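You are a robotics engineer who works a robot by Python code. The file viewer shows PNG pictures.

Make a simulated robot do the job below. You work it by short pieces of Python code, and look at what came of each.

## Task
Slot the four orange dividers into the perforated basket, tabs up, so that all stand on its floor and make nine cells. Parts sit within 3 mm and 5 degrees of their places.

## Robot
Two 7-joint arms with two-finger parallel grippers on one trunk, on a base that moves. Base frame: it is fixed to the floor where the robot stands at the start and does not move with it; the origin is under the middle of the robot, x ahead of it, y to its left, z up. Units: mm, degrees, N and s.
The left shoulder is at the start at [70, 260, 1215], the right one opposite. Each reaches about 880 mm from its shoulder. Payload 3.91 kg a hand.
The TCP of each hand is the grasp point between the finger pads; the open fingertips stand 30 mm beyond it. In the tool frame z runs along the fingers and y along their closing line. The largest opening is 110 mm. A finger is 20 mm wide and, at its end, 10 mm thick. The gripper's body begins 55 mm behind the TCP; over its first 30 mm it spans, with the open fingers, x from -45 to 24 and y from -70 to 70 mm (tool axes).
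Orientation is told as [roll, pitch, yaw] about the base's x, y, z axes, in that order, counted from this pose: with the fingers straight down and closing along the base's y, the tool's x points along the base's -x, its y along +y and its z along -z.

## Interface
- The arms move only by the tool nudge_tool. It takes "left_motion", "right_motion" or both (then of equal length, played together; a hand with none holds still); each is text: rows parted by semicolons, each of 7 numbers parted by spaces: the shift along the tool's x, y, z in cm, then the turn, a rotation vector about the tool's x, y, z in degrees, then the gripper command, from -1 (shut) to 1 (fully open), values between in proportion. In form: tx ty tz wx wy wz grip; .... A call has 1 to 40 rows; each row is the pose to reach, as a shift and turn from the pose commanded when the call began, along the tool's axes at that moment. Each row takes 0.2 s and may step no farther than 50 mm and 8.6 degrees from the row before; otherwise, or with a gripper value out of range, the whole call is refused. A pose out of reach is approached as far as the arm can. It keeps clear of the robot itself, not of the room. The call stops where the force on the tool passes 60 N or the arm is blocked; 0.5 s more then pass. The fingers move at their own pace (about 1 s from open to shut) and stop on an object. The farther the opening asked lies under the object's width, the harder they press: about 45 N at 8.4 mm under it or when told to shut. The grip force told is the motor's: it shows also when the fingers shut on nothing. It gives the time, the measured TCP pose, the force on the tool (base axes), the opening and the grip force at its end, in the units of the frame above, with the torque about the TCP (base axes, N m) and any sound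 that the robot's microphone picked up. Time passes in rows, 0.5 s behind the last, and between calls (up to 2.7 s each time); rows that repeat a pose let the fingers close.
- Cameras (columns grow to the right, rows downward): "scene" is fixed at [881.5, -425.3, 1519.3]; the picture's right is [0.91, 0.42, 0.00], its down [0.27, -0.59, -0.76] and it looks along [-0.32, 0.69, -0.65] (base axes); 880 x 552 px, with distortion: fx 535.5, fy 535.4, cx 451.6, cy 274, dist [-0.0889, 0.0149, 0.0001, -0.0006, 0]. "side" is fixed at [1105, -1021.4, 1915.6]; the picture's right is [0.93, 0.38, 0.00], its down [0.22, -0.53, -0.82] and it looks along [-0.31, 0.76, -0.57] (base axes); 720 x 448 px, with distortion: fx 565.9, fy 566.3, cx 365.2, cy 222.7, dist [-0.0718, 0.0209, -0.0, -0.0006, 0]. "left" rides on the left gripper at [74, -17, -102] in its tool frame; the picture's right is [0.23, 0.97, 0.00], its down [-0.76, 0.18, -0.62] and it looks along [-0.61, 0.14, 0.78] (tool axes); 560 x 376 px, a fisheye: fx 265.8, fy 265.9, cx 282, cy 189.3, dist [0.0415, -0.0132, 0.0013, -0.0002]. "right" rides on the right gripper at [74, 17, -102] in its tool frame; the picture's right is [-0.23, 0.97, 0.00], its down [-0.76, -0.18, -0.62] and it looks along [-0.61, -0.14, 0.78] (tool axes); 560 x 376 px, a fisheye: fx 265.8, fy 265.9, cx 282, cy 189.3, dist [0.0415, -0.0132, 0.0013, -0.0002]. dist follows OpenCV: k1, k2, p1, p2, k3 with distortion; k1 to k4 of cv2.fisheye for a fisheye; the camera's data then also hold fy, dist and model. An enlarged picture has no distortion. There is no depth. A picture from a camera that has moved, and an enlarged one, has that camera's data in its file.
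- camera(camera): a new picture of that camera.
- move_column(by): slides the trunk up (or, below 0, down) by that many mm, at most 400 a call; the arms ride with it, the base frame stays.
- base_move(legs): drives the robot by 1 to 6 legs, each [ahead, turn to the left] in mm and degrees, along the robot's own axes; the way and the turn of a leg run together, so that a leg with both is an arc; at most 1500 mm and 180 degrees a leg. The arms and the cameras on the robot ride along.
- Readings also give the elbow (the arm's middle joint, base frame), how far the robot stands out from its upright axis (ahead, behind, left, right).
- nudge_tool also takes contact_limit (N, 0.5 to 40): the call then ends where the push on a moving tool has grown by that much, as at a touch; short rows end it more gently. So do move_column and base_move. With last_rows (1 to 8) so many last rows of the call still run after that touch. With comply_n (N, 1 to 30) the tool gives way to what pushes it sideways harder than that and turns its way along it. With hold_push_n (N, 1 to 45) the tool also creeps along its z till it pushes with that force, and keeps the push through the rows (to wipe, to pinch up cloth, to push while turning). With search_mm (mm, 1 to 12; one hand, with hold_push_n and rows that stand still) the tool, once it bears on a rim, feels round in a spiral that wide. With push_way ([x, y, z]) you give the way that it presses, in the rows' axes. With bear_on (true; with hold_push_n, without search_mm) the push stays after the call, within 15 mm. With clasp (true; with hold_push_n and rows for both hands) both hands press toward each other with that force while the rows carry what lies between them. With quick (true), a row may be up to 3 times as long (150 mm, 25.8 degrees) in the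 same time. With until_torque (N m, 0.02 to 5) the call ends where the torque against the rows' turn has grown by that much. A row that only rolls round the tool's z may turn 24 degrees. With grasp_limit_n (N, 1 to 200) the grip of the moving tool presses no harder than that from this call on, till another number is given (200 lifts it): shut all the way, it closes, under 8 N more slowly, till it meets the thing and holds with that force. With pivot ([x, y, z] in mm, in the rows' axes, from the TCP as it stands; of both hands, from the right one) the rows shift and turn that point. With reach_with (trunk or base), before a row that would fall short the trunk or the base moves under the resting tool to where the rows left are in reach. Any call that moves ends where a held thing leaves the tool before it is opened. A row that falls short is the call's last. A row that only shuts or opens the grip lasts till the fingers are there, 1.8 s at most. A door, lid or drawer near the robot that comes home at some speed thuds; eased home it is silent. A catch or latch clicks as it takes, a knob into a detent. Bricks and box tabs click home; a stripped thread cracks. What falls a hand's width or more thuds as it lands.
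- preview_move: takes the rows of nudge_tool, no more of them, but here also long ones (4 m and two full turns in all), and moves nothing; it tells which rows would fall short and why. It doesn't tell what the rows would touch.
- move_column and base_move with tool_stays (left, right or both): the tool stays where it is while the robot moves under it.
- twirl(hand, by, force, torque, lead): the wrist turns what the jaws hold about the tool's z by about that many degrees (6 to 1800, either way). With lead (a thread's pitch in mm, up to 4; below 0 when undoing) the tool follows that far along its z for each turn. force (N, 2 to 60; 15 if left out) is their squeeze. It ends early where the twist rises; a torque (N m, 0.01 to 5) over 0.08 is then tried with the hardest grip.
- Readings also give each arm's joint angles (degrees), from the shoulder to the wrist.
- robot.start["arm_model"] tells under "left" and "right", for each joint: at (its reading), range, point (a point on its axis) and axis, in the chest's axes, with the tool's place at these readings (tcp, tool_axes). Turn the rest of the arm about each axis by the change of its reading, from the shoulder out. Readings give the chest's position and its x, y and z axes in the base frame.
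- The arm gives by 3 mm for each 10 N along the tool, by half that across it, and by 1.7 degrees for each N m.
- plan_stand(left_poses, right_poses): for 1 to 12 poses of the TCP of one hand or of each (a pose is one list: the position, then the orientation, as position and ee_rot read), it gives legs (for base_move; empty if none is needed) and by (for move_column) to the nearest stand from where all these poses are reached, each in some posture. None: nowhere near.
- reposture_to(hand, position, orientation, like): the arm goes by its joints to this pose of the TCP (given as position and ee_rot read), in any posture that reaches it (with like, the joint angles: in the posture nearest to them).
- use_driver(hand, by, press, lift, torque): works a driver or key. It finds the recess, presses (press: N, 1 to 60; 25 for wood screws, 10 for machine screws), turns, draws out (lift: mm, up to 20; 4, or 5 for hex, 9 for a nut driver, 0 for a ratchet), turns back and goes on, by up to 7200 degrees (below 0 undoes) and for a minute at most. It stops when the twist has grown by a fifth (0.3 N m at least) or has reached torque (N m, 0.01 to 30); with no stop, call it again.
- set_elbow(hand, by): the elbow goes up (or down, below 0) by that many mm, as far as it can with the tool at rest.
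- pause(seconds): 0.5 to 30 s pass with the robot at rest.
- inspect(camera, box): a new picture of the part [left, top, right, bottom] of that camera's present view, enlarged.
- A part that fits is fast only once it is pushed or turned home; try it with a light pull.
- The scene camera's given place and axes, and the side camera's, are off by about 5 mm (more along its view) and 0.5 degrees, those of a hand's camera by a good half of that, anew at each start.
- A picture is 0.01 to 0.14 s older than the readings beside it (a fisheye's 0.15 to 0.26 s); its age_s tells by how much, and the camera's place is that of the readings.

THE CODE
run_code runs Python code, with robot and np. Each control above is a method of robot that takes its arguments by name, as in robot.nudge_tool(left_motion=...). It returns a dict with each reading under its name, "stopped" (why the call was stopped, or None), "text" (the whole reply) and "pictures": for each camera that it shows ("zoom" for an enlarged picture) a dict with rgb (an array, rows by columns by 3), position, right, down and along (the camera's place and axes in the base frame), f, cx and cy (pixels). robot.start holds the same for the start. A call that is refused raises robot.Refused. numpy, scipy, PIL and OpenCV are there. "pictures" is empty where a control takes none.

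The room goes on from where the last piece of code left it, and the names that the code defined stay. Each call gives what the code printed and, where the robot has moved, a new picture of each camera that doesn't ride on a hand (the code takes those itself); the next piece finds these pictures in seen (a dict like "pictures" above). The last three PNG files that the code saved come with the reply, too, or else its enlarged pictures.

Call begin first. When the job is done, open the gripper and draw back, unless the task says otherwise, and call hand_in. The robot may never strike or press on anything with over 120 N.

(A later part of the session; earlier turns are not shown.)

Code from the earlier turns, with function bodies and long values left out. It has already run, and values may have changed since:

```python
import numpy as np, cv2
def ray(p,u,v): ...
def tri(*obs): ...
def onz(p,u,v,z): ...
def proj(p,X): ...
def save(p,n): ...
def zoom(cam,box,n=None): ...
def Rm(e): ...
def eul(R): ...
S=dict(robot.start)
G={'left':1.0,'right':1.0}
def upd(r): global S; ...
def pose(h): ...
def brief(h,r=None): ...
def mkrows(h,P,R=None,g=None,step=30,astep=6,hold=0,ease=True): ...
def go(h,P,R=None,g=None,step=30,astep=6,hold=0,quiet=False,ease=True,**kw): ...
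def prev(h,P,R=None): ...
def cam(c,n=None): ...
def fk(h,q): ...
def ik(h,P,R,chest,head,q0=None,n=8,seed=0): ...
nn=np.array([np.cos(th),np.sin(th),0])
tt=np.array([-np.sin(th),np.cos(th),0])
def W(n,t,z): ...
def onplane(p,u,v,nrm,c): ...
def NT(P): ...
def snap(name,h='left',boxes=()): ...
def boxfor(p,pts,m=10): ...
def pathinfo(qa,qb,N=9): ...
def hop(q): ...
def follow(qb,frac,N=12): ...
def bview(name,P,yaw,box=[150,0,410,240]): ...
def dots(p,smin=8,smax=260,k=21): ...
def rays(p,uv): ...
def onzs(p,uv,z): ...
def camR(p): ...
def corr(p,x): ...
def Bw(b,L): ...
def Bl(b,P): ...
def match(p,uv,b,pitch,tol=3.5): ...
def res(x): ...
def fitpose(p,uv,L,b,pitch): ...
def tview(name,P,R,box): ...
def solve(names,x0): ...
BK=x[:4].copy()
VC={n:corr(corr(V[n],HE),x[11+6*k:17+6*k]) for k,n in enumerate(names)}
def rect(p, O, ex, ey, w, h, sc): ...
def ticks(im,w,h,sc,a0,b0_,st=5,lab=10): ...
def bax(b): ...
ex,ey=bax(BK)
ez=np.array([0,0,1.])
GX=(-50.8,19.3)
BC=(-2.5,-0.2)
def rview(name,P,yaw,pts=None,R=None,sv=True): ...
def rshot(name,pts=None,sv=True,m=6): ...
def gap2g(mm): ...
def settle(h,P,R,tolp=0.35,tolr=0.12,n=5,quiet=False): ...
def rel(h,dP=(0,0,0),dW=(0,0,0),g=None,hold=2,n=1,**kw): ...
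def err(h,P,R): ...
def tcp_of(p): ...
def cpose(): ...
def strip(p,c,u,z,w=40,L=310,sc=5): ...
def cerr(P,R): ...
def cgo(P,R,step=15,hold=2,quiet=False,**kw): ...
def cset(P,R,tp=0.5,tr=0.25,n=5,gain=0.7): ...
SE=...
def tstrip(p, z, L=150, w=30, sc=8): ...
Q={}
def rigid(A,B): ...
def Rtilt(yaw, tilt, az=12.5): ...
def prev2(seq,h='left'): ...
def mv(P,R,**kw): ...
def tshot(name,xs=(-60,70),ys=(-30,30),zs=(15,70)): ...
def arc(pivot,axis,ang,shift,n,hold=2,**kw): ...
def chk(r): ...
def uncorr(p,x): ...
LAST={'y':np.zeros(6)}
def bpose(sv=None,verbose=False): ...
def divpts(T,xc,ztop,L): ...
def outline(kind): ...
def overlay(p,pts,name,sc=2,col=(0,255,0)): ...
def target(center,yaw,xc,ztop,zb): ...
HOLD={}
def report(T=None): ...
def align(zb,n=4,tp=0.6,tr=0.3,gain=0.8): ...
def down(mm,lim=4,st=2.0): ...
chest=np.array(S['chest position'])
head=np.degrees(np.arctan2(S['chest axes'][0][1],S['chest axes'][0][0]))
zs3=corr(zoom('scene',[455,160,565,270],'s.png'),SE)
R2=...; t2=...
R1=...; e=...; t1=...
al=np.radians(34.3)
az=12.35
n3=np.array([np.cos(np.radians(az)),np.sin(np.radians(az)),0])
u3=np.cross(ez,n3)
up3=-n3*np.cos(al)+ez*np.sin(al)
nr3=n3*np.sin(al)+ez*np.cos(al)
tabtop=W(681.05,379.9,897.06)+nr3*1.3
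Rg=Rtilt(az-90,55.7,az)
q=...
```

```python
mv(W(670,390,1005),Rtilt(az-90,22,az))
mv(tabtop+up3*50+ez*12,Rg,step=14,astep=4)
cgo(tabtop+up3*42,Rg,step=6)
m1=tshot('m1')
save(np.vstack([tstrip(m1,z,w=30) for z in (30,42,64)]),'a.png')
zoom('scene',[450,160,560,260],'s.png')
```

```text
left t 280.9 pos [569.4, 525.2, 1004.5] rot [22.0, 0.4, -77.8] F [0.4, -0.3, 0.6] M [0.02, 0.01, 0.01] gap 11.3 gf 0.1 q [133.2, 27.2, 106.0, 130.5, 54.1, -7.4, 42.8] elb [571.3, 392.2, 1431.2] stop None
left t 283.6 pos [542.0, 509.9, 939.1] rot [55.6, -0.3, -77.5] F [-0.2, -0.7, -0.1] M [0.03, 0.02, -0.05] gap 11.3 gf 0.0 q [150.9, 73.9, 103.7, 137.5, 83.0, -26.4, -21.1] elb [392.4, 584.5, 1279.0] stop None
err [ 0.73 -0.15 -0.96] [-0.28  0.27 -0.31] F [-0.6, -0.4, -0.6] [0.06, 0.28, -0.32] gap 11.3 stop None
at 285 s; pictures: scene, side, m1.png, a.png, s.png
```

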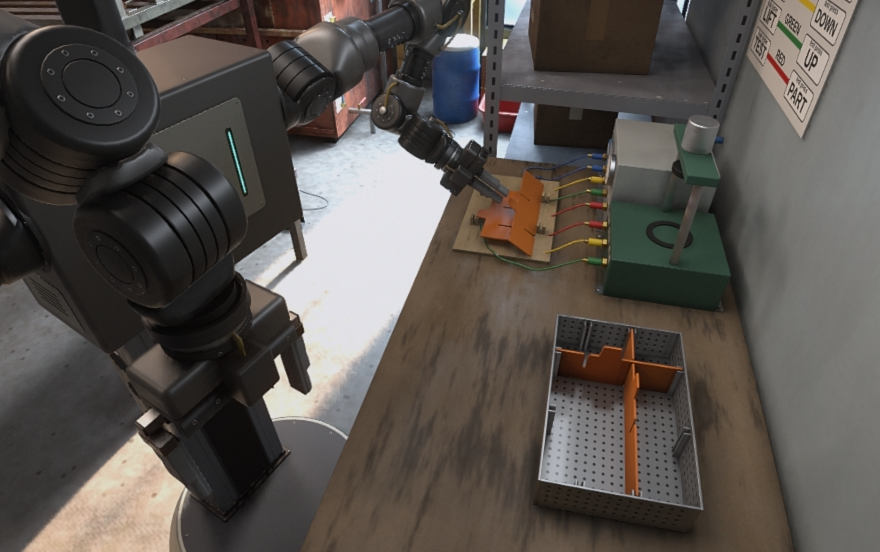

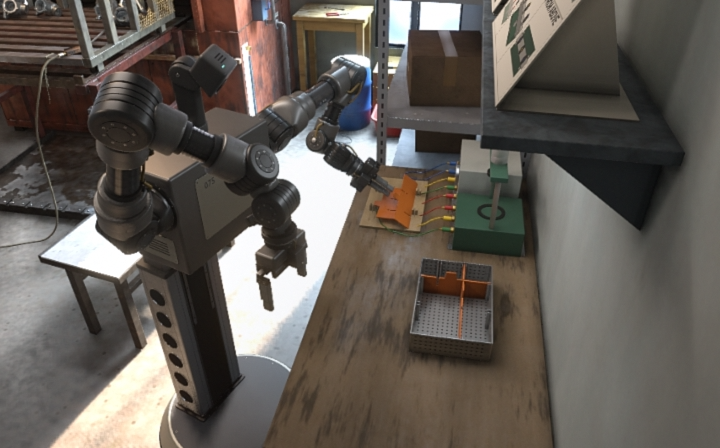

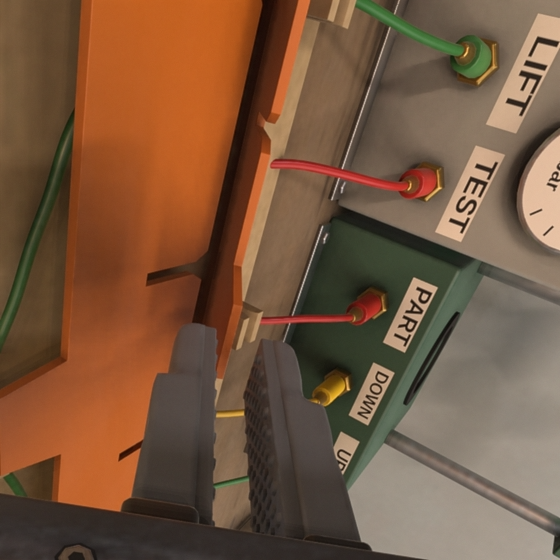

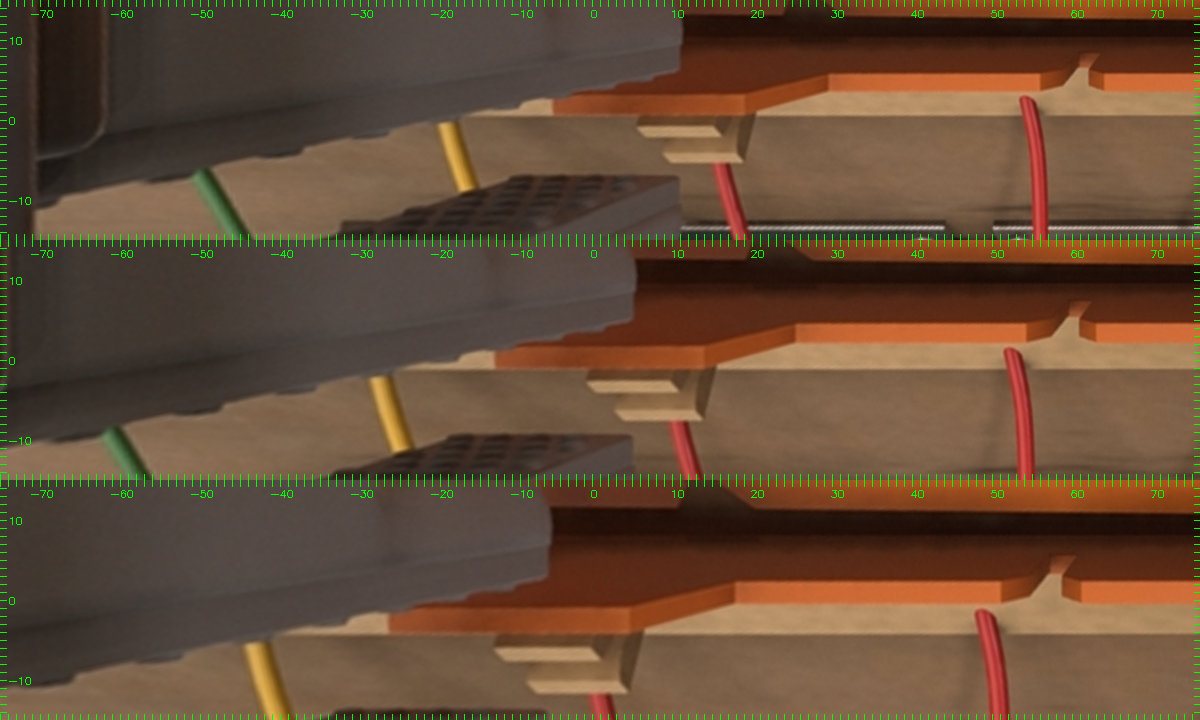

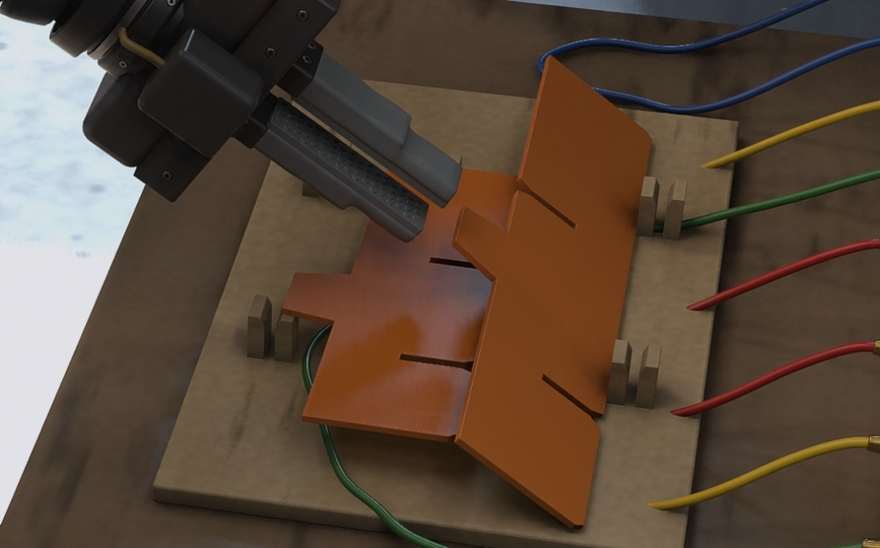

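```python
t0,Rt0=m1['T']
chk(rel('left',Rt0[:,2]*30.5,n=8,contact_limit=2.5));brief('left')
rel('left',g=gap2g(7),hold=1)
rel('left',g=-1,hold=3);brief('left')
m2=tshot('m2',zs=(10,50))
if 0.8<S['left_finger_gap']<2.8:
    t,Rt_=cpose();piv=t+Rt_[:,2]*95;print(NT(piv))
    r=arc(piv,u3,55.8,-(piv@nn-744.5)*n3+3*ez,18,contact_limit=4);brief('left')
    t,Rt_=cpose();print(NT(t),NT(t+Rt_[:,2]*95),eul(Rt_))
m3=tshot('m3',zs=(10,50))
save(np.vstack([tstrip(m,z,w=30) for m in (m2,m3) for z in (13,35)]),'a.png')
zoom('scene',[470,150,590,270],'s.png')
```

```text
left t 287.1 pos [573.7, 515.4, 904.7] rot [56.1, 0.2, -77.4] F [-1.3, 0.0, 0.1] M [-0.05, 0.0, -0.02] gap 11.3 gf 0.0 q [152.9, 78.3, 113.0, 130.1, 71.5, -32.2, -16.4] elb [382.4, 589.5, 1254.7] stop None
left t 289.1 pos [574.3, 514.6, 904.0] rot [55.8, 0.1, -77.9] F [0.1, -0.2, 0.5] M [-0.02, 0.05, -0.03] gap 1.7 gf 44.5 q [152.8, 78.1, 113.1, 129.9, 71.1, -31.7, -16.1] elb [382.9, 590.4, 1254.6] stop None
[750.7 378.9 850.5]
left t 293.5 pos [644.2, 530.4, 948.7] rot [-0.2, -0.1, -77.5] F [0.3, 0.0, -1.0] M [0.0, 0.01, 0.02] gap 1.7 gf 45.1 q [127.7, 26.8, 131.4, 106.2, 25.8, 18.8, 67.9] elb [599.7, 377.4, 1402.8] stop None
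[743.3 379.8 950.1] [743.2 379.8 855.1] [-4.39760544e-02 -1.82419987e-02 -7.75030703e+01]
at 293 s; pictures: scene, side, m3.png, a.png, s.png
```

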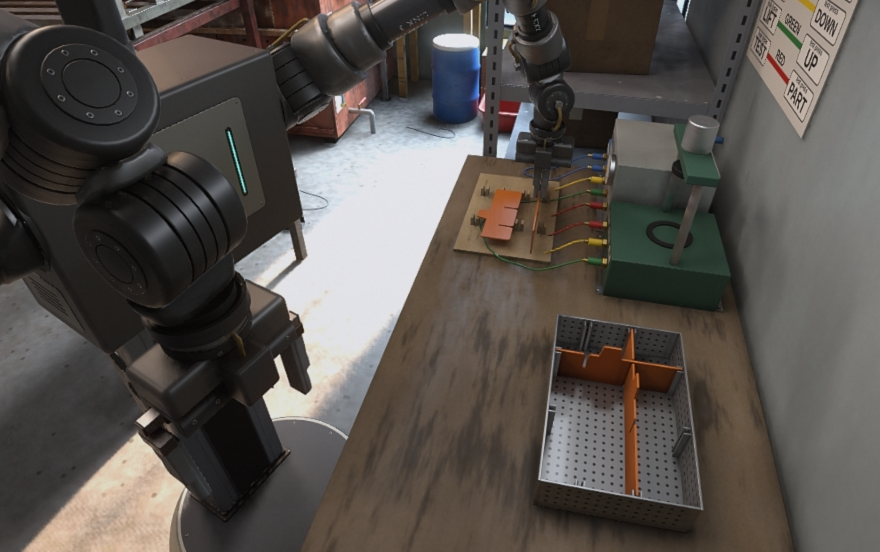

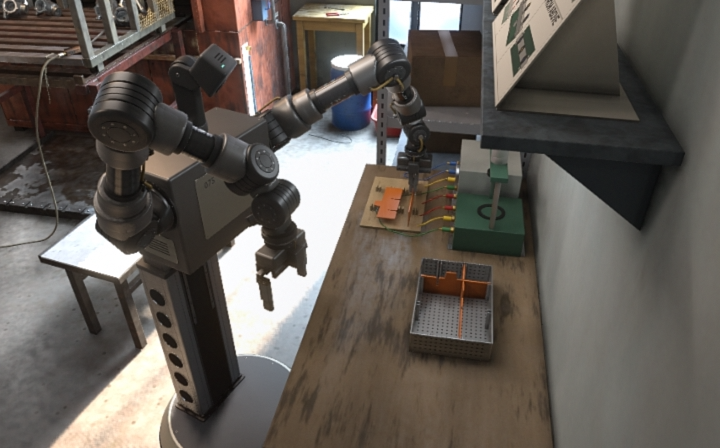

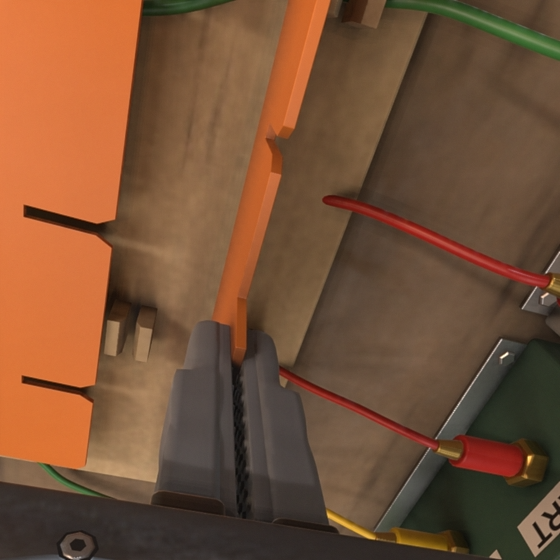

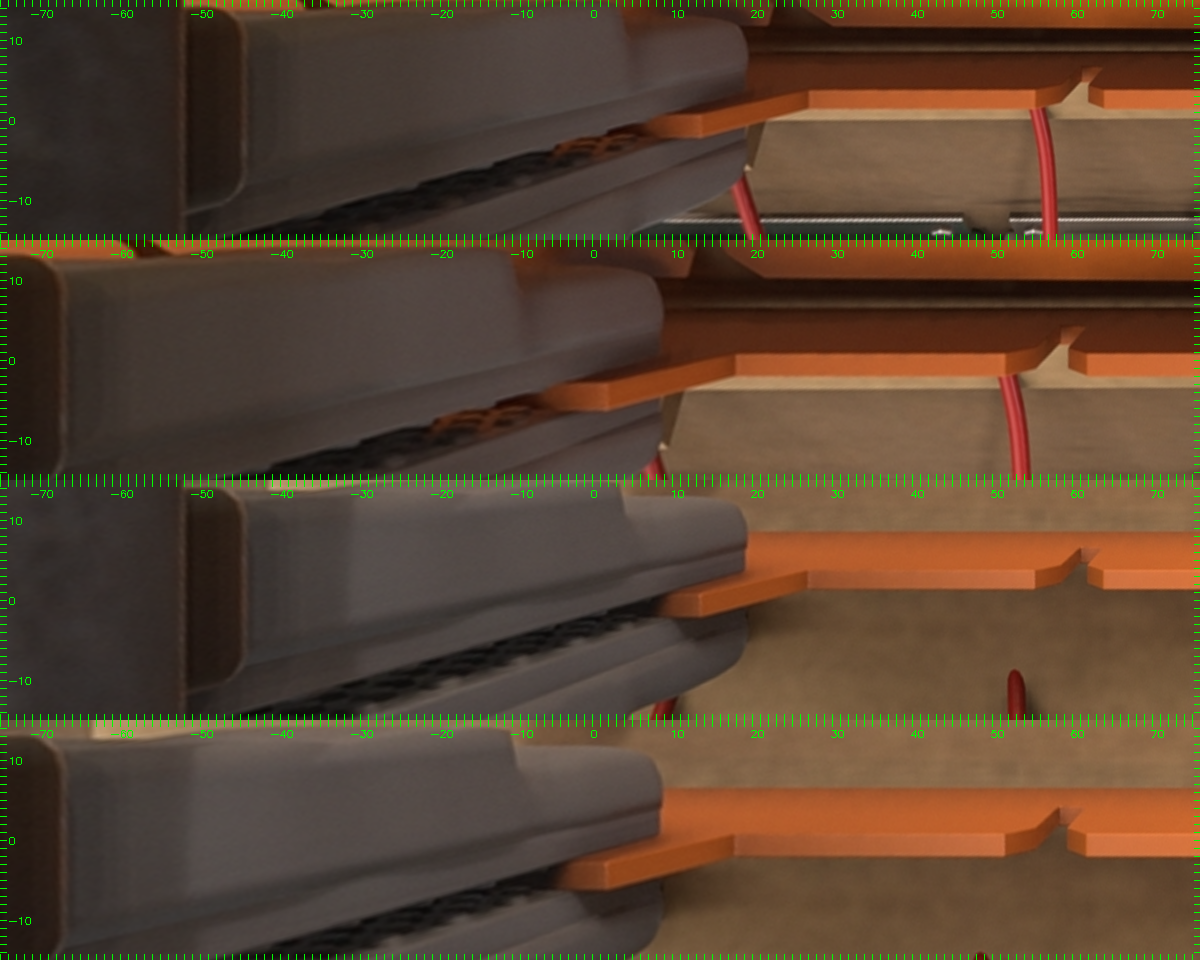

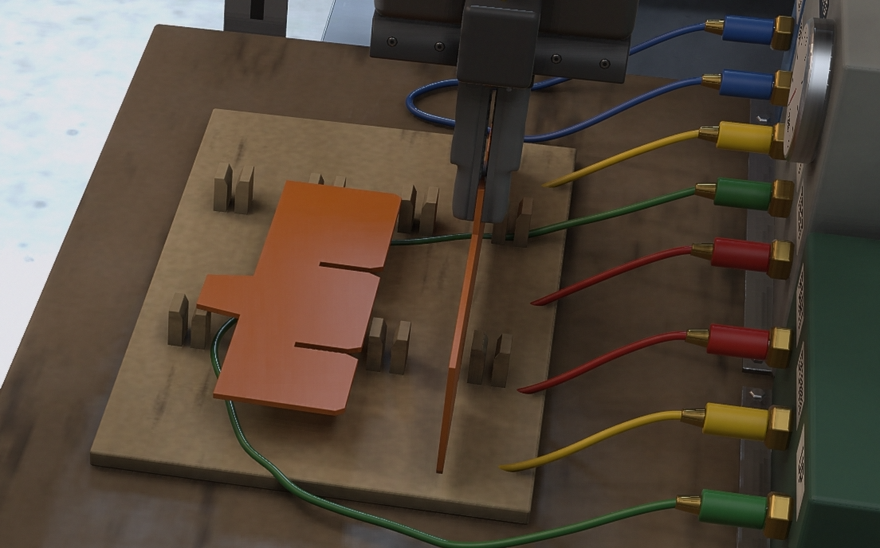

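```python
r=rel('left',[0,0,-9],n=12,contact_limit=2);brief('left');print(NT(cpose()[0]))
rel('left',g=gap2g(8),hold=2)
chk(rel('left',[0,0,-30],n=8,contact_limit=3));print(NT(cpose()[0]))
rel('left',g=-1,hold=3);brief('left')
chk(rel('left',[0,0,30],n=8,hold=2));brief('left')
m5=tshot('m5',xs=(-30,80),ys=(-20,20),zs=(-20,65))
save(np.vstack([tstrip(m5,z,w=20,L=200,sc=7) for z in (-17,5,35,65)]),'a.png')
```

```text
left t 296.4 pos [644.5, 530.1, 941.4] rot [-0.1, -0.1, -77.5] F [-1.1, 0.3, 0.5] M [0.02, 0.03, -0.02] gap 1.7 gf 45.1 q [126.7, 27.2, 131.9, 106.0, 25.8, 17.9, 67.9] elb [605.1, 381.0, 1395.1] stop stopped in row 12 (left hand): the force on the tool changed by as much as was asked; the commanded pose now lies on the row's line, as far along as the tool got
[743.4 380.2 942.8]
[744.5 379.4 911.5]
left t 301.4 pos [644.3, 531.4, 912.0] rot [-0.1, -0.1, -77.5] F [-0.2, -0.5, 0.2] M [0.0, 0.0, 0.02] gap 2.4 gf 45.2 q [120.8, 27.7, 132.8, 104.1, 29.0, 14.8, 69.7] elb [621.8, 384.3, 1364.7] stop None
left t 303.5 pos [645.4, 532.0, 942.1] rot [-0.1, -0.2, -77.5] F [-0.7, -0.3, -0.8] M [0.0, -0.03, 0.0] gap 2.4 gf 45.1 q [124.8, 25.8, 129.8, 105.6, 29.7, 17.7, 69.4] elb [609.9, 371.7, 1387.3] stop None
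at 304 s; pictures: scene, side, m5.png, a.png
```

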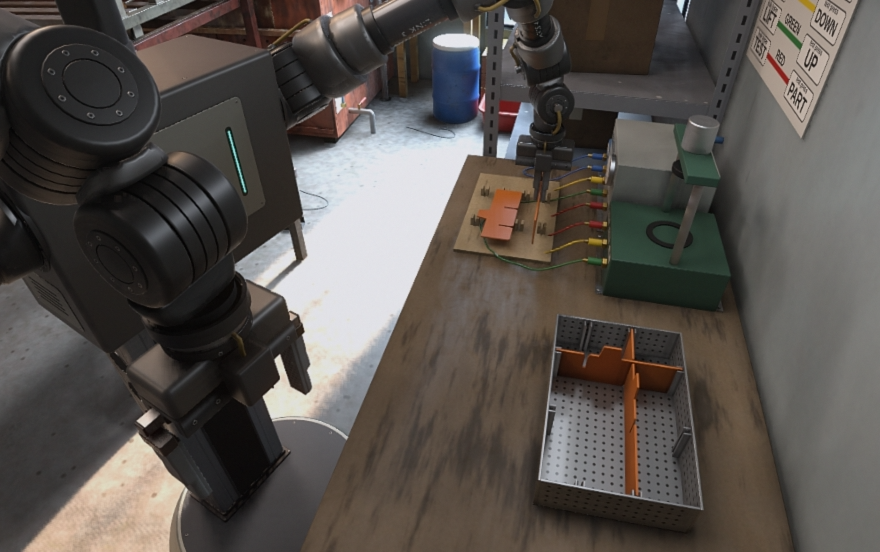

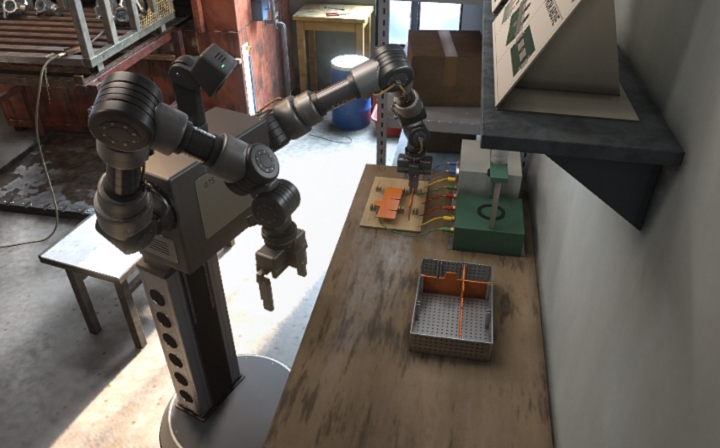

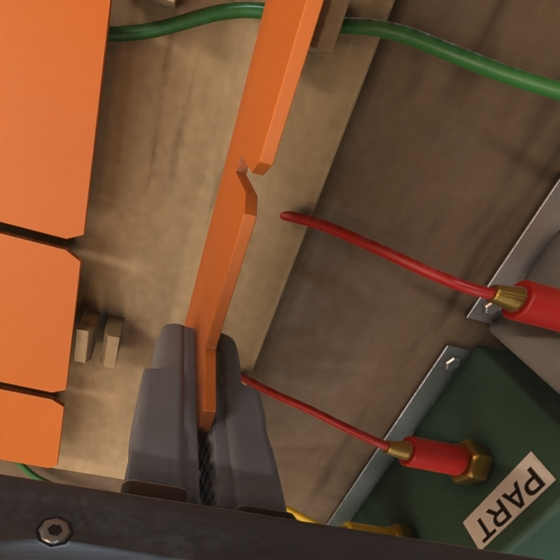

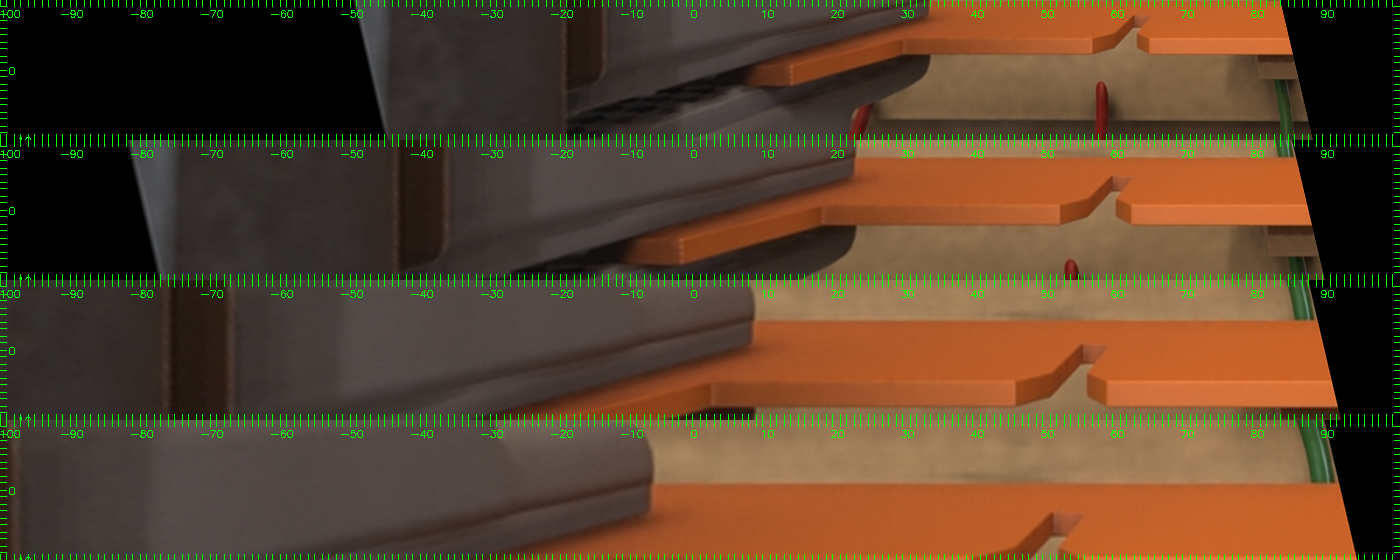

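```python
HOLD.update(c=(GX[0],BC[1]),yaw=BK[3]-270,xc=22.1,zt=3.5,L=290)
mv(W(746,200,945),Rm([0,0,-77.9]),step=12)
chk(rel('left',[0,0,68],n=8,hold=0))
r=chk(upd(robot.base_move(legs=[[0,-17.0]],contact_limit=15)));brief('left');print(S['robot x, y, heading'],NT(S['left_position']))
chest=np.array(S['chest position']);head=np.degrees(np.arctan2(S['chest axes'][0][1],S['chest axes'][0][0]))
mv(W(825,-20,1010),Rm([0,0,-175]),step=10,astep=4)
P,R=target(HOLD['c'],HOLD['yaw'],HOLD['xc'],HOLD['zt'],97)
mv(P,R,step=10,astep=4,hold=2)
T=report();save(LAST['p'],'l.png')
zs2=corr(zoom('scene',[530,290,710,520]),SE)
dp=divpts(T,HOLD['xc'],HOLD['zt'],290);overlay(zs2,np.vstack([dp+ex*1.5,dp-ex*1.5]),'s.png',2)
```

```text
left t 307.2 pos [683.2, 356.2, 945.0] rot [0.0, 0.0, -78.0] F [0.1, 0.2, -1.2] M [-0.04, 0.02, 0.02] gap 2.4 gf 45.2 q [115.6, -4.3, 128.1, 118.4, 47.4, 7.2, 90.2] elb [658.5, 178.7, 1363.5] stop None
left t 312.1 pos [776.6, 202.8, 1012.6] rot [0.1, 0.0, -94.9] F [-0.8, 0.5, -0.8] M [-0.02, 0.01, -0.01] gap 2.4 gf 45.3 q [123.9, -7.0, 123.4, 120.2, 49.5, 16.0, 89.3] elb [667.9, 35.1, 1414.0] stop None
[216.5, -34.9, -23.0] [ 802.1   29.9 1012.6]
left t 316.9 pos [808.9, 158.7, 1010.1] rot [0.1, -0.1, -174.7] F [0.5, -0.1, -0.1] M [-0.01, 0.01, 0.0] gap 2.4 gf 44.6 q [119.0, -12.2, 121.3, 112.1, 57.3, 17.7, 21.2] elb [667.6, -1.5, 1385.0] stop None
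left t 322.0 pos [854.8, 101.5, 1006.0] rot [0.0, -0.1, 102.0] F [-0.3, 0.4, -0.7] M [-0.03, -0.01, 0.0] gap 2.4 gf 44.9 q [113.7, -16.2, 119.0, 98.3, 65.0, 19.4, -45.5] elb [666.9, -28.0, 1353.8] stop None
bottom ends [ -52.1 -143.6   98.1] [-51.3 146.4  98.1] top-bottom [-0.3  0. ] F [0.14, -0.35, -0.15] M [-0.03, -0.01, 0.0] gap 2.4
at 322 s; pictures: scene, side, l.png, s.png
```

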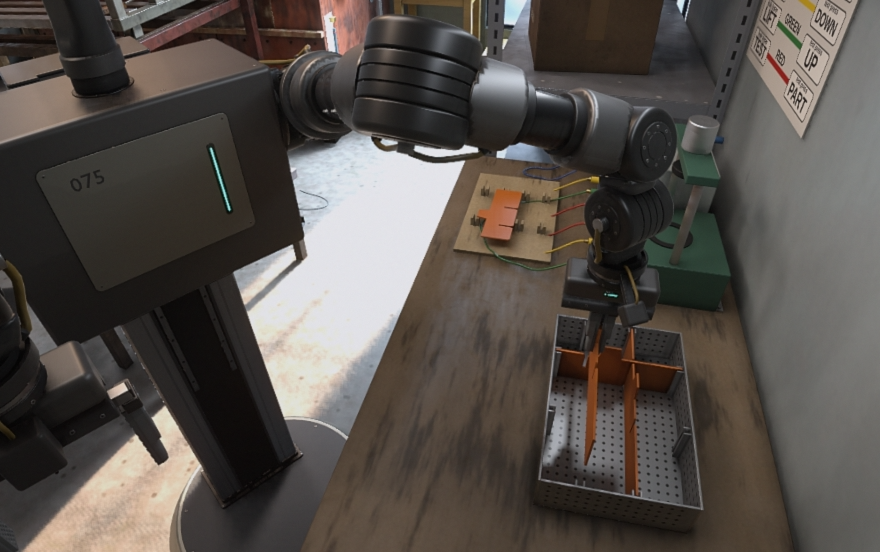

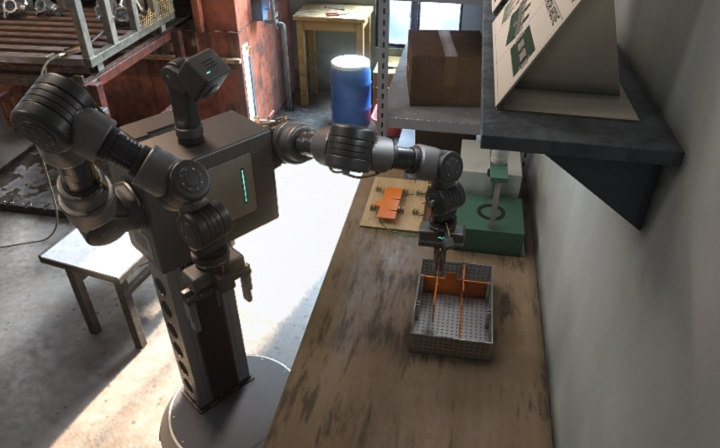

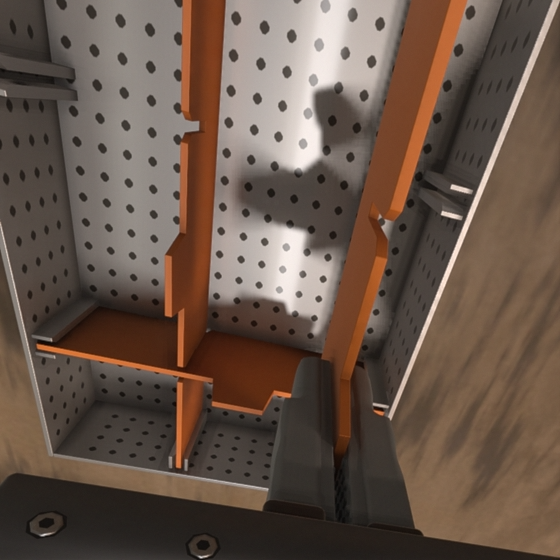

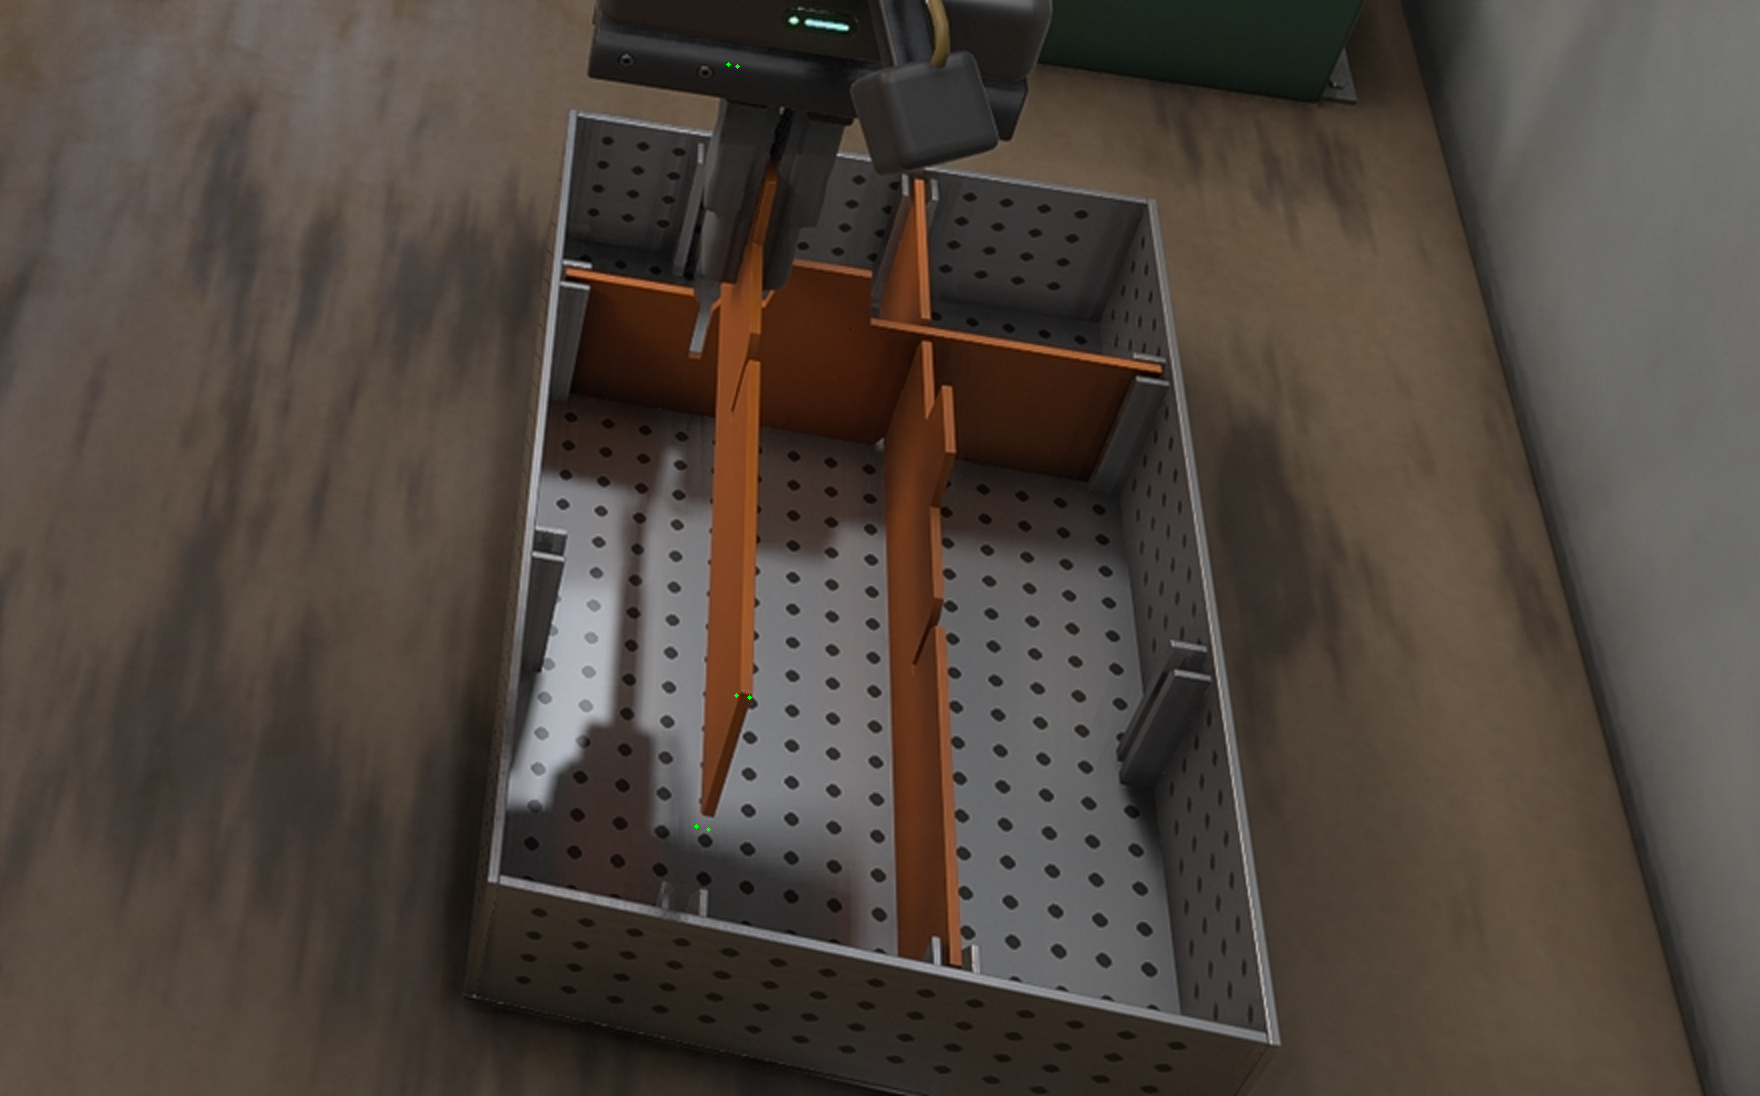

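```python
prev2([target(HOLD['c'],HOLD['yaw'],HOLD['xc'],HOLD['zt'],z) for z in (67,30,-2)])
HOLD['c']=(GX[0]-0.2,BC[1])
T=align(67,n=5)
T=down(22)
zoom('scene',[530,290,710,520],'s.png')
```

```text
every row is in reach
bottom ends [ -52.1 -143.6   98.1] [-51.3 146.4  98.1] top-bottom [-0.3 -0. ] F [0.14, -0.35, -0.15] M [-0.03, -0.01, 0.0] gap 2.4
bottom ends [ -49.7 -145.5   66.6] [-49.2 144.5  66.5] top-bottom [-0.3  0. ] F [-0.44, -0.02, -0.35] M [0.01, 0.0, -0.02] gap 2.4
bottom ends [ -51.8 -146.1   68.3] [-51.3 143.9  67.8] top-bottom [0.3 0.1] F [-0.14, -0.36, -0.47] M [0.0, -0.02, 0.0] gap 2.4
bottom ends [ -50.6 -145.1   66.7] [-50.  144.9  66.3] top-bottom [0.3 0.1] F [-0.06, -0.09, -0.57] M [0.01, -0.02, 0.05] gap 2.4
bottom ends [ -51.8 -144.6   66.6] [-51.3 145.4  66.8] top-bottom [-0.2 -0. ] F [0.21, 0.22, -0.77] M [-0.01, 0.0, 0.01] gap 2.4
bottom ends [ -51.9 -144.7   66.7] [-51.3 145.3  66.9] top-bottom [-0.2 -0. ] F [-0.19, -0.17, -0.54] M [-0.01, -0.01, 0.0] gap 2.4
stop: None
bottom ends [ -51.1 -145.6   44.2] [-50.8 144.4  44.7] top-bottom [-0.2 -0.1] F [0.13, 0.09, -0.8] M [0.0, 0.01, 0.02] gap 2.4
at 331 s; pictures: scene, side, s.png
```

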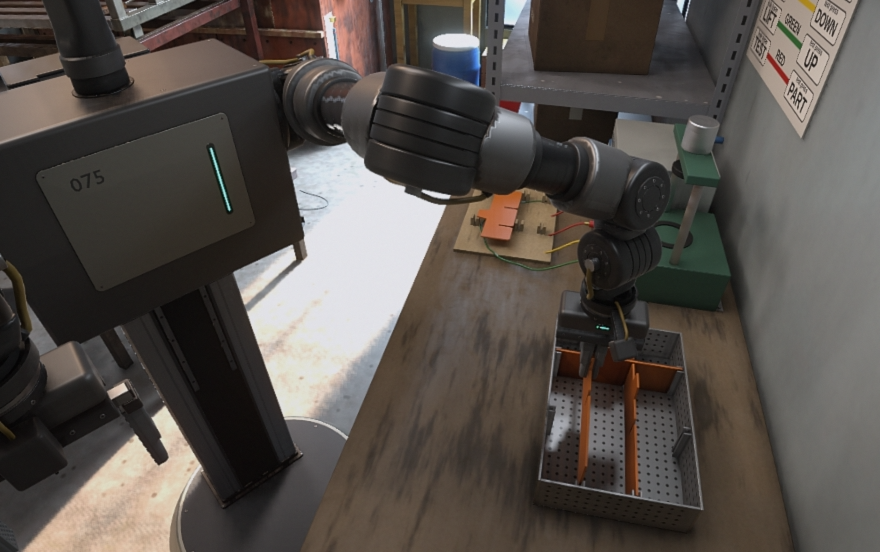

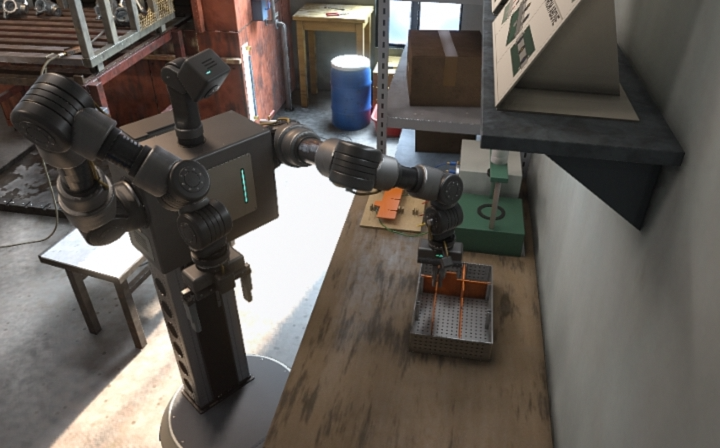

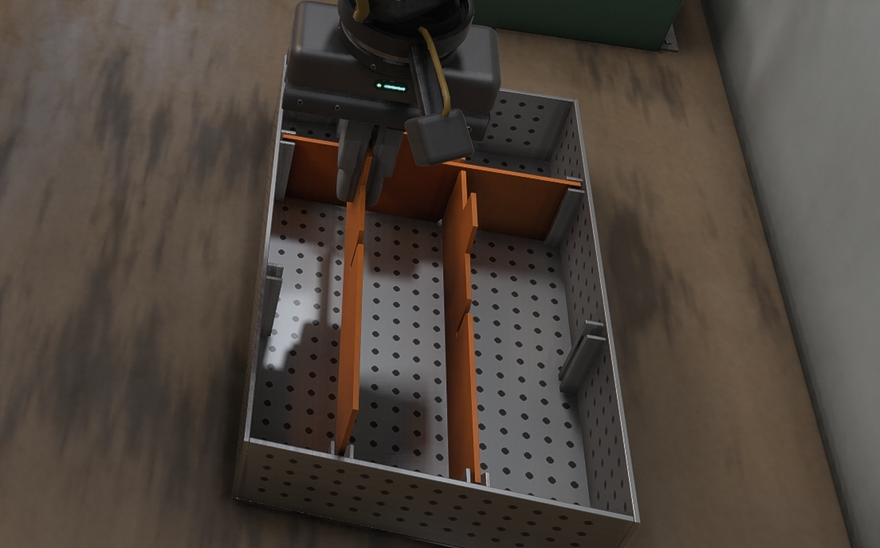

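```python
T=down(20,4,1.5)
if not S['stopped']: T=down(18,4,2)
if not S['stopped']: T=down(8.5,4,0.8)
save(LAST['p'],'l.png')
```

```text
stop: None
bottom ends [ -51.  -145.3   25. ] [-50.5 144.7  25.6] top-bottom [-0.2 -0.1] F [0.33, -0.15, -0.35] M [-0.02, 0.0, 0.02] gap 2.4
stop: None
bottom ends [ -51.1 -145.1    7.1] [-50.7 144.9   7.7] top-bottom [-0.3 -0.1] F [2.27, 0.45, 0.66] M [0.05, -0.03, 0.05] gap 2.4
stop: None
bottom ends [ -50.9 -145.3   -1.4] [-50.7 144.7  -0.6] top-bottom [-0.2 -0.2] F [2.34, 0.64, 1.12] M [0.0, -0.04, -0.01] gap 2.4
at 340 s; pictures: scene, side, l.png
```

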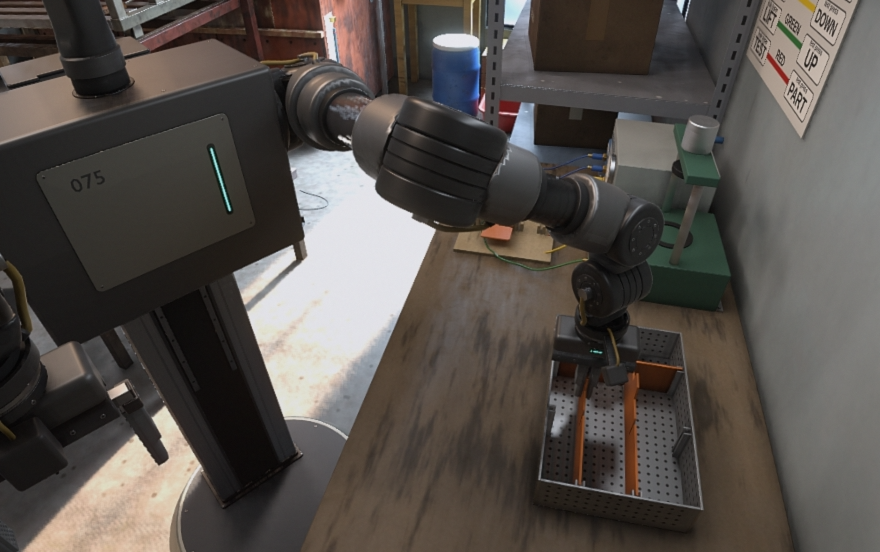

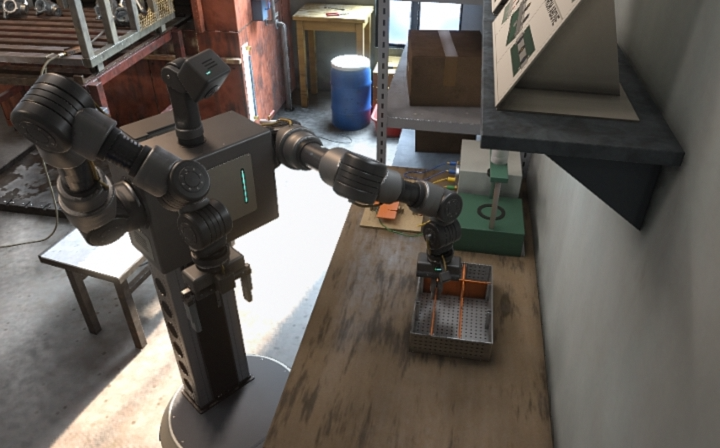

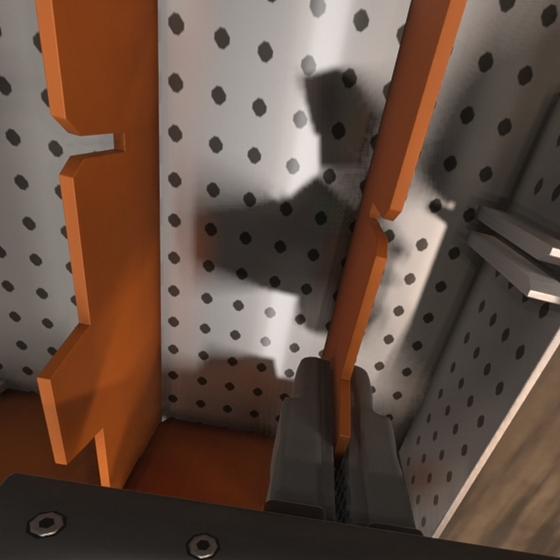

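```python
T=down(2,3,0.5)
rel('left',g=gap2g(18),hold=2)
chk(rel('left',[0,0,115],n=12,hold=2))
T=bpose('l.png',True)
mv(W(790,100,1050),Rm([0,0,-200]),g=gap2g(100))
RP=[W(n_,t_,z_) for n_ in (595,730) for t_ in (265,490) for z_ in (847,875)]
rview('q1',W(700,370,990),-167.5)
rview('q2',W(665,420,985),-77.5)
```

```text
stop: stopped in row 4 (left hand): the force on the tool changed by as much as was asked; the commanded pose now lies on the row's line, as far along as the tool got
bottom ends [ -51.  -145.3   -1.4] [-50.8 144.7  -0.6] top-bottom [-0.2 -0.2] F [2.34, 0.64, 1.12] M [0.01, -0.02, 0.04] gap 2.4
dots 165 of 243 res 0.17 shift [-0.09 -0.63  0.49]
left t 348.1 pos [749.7, 270.1, 1050.0] rot [0.1, 0.2, 159.8] F [-0.1, 0.8, -0.8] M [-0.01, 0.05, -0.02] gap 100.0 gf 0.1 q [121.9, -3.5, 105.8, 123.4, 61.3, 19.1, -27.5] elb [682.8, 55.9, 1409.5] stop None
left t 351.3 pos [601.9, 512.2, 992.9] rot [-0.3, -0.4, -167.5] F [-0.3, -0.2, 0.4] M [-0.01, -0.03, -0.03] gap 100.0 gf 0.2 q [123.5, 37.4, 91.0, 118.9, 57.3, 12.5, -34.2] elb [694.9, 322.0, 1372.5] stop None
left t 355.8 pos [558.4, 553.6, 983.8] rot [0.1, -0.1, -77.6] F [-0.5, 0.7, -0.2] M [0.02, 0.03, -0.01] gap 100.0 gf 0.0 q [133.2, 45.9, 86.6, 115.4, 51.4, 13.7, 48.4] elb [655.4, 380.9, 1383.0] stop None
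at 356 s; pictures: scene, side, l.png, q1.png, q2.png
```

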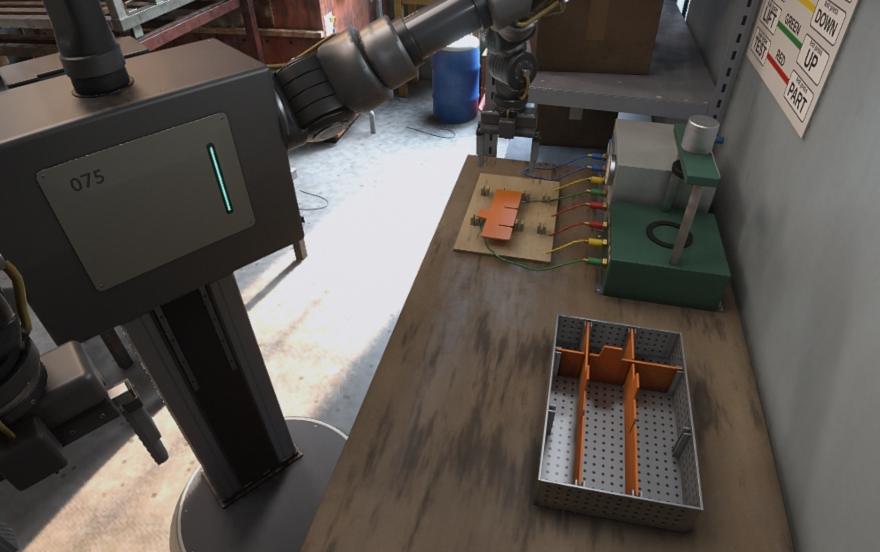

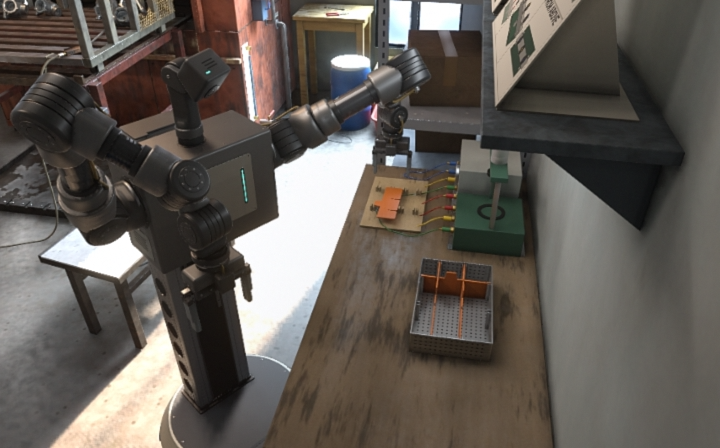

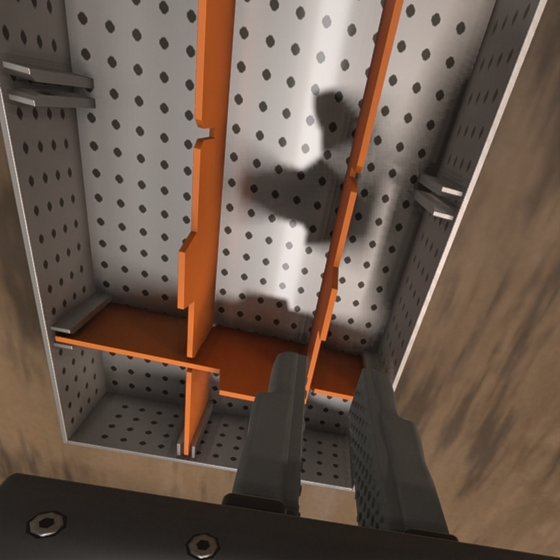

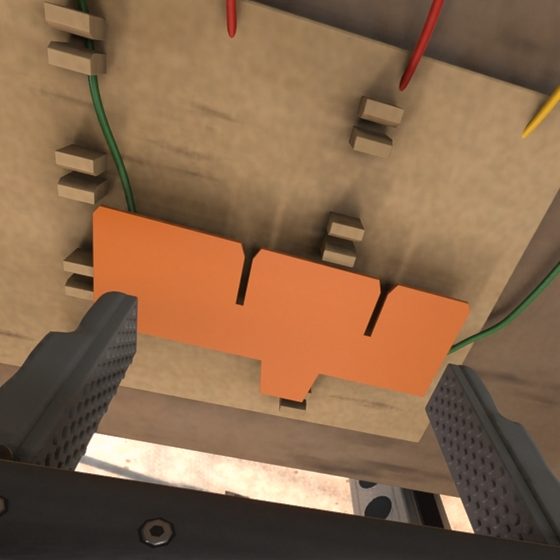

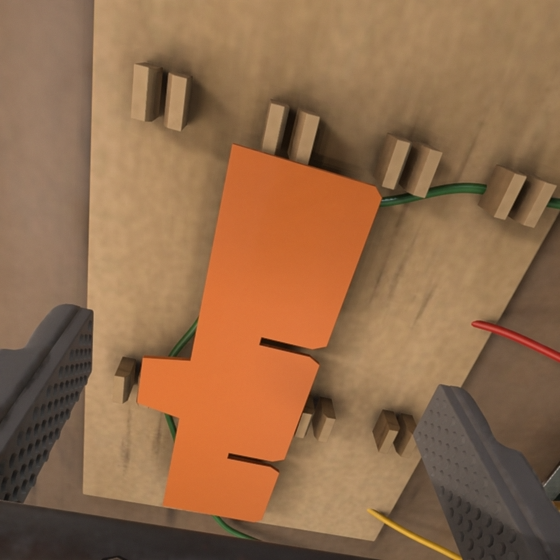

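```python
ims=[]
for v_ in ('q1','q2','k3'):
    im=ticks(rect(VC[v_],W(670,380,869),nn,tt,200,240,3),200,240,3,670,380,5,20);ims.append(im)
save(np.hstack(ims),'a.png')
seq=[(0,W(660,359,1000)),(35,W(620,359,980)),(65,W(585,359,930)),(65,W(615,359,895)),(30,W(655,359,940)),(0,W(690,359,945)),(0,W(690,359,912))]
for bn,bt in ((204,-80),(130,-50),(60,-20)):
  for hd in (-15,-5,5):
   for cz in (1215,):
    q=np.array(S['left_joint angles']);out=[]
    for tl,P in seq:
        o=ik('left',P,Rtilt(-77.5,tl),W(bn,bt,cz),hd,q0=q,n=1)[0];q=o[2];out.append(o)
    print(bn,bt,hd,cz,[(float(o[0]),o[1]) for o in out],out[3][2],NT(out[3][3]))
```

```text
204 -80 -15 1215 [(0.0, 17), (3.3, 0), (98.7, 0), (79.1, 0), (0.0, 7), (0.0, 24), (0.0, 26)] [170.  82.  79. 128.  84. -23. -16.] [ 558.9  455.8 1239. ]
204 -80 -5 1215 [(0.0, 20), (2.7, 0), (45.5, 0), (23.8, 0), (0.0, 7), (0.0, 27), (0.0, 29)] [170.  89.  91. 132.  84. -23. -34.] [ 459.2  509.7 1193. ]
204 -80 5 1215 [(0.0, 23), (0.0, 1), (0.1, 2), (0.0, 10), (0.0, 11), (0.0, 25), (0.0, 25)] [151.  95. 130. 134.  67. -29. -41.] [ 346.5  541.8 1156. ]
130 -50 -15 1215 [(0.0, 26), (0.0, 3), (56.7, 0), (35.4, 0), (0.0, 12), (0.0, 31), (0.0, 31)] [170.  86.  91. 128.  84. -30. -23.] [ 486.5  485.2 1211. ]
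130 -50 -5 1215 [(0.0, 30), (0.0, 5), (5.1, 0), (0.0, 10), (0.0, 15), (0.0, 29), (0.0, 28)] [149.  94. 130. 131.  74. -34. -37.] [ 380.3  537.4 1163. ]
130 -50 5 1215 [(0.0, 20), (0.0, 9), (0.0, 6), (0.0, 5), (85.6, 0), (0.0, 22), (0.0, 22)] [165. 102. 139. 129.  44. -40. -35.] [ 277.1  561.3 1112. ]
60 -20 -15 1215 [(0.0, 31), (0.0, 10), (16.3, 0), (0.0, 4), (0.0, 21), (0.0, 30), (0.0, 29)] [148.  91. 126. 127.  80. -39. -29.] [ 417.1  513.9 1181. ]
60 -20 -5 1215 [(0.0, 29), (0.0, 14), (0.0, 9), (0.0, 8), (62.1, 0), (0.0, 27), (0.0, 26)] [162.  98. 138. 126.  51. -43. -29.] [ 315.1  562.1 1137. ]
60 -20 5 1215 [(0.0, 20), (0.0, 20), (48.4, 0), (35.3, 0), (0.0, 18), (0.0, 22), (0.0, 22)] [ 97.  18. 147. 116.  84. -65.  28.] [ 532.1  316.3 1234. ]
at 356 s; pictures: a.png
```

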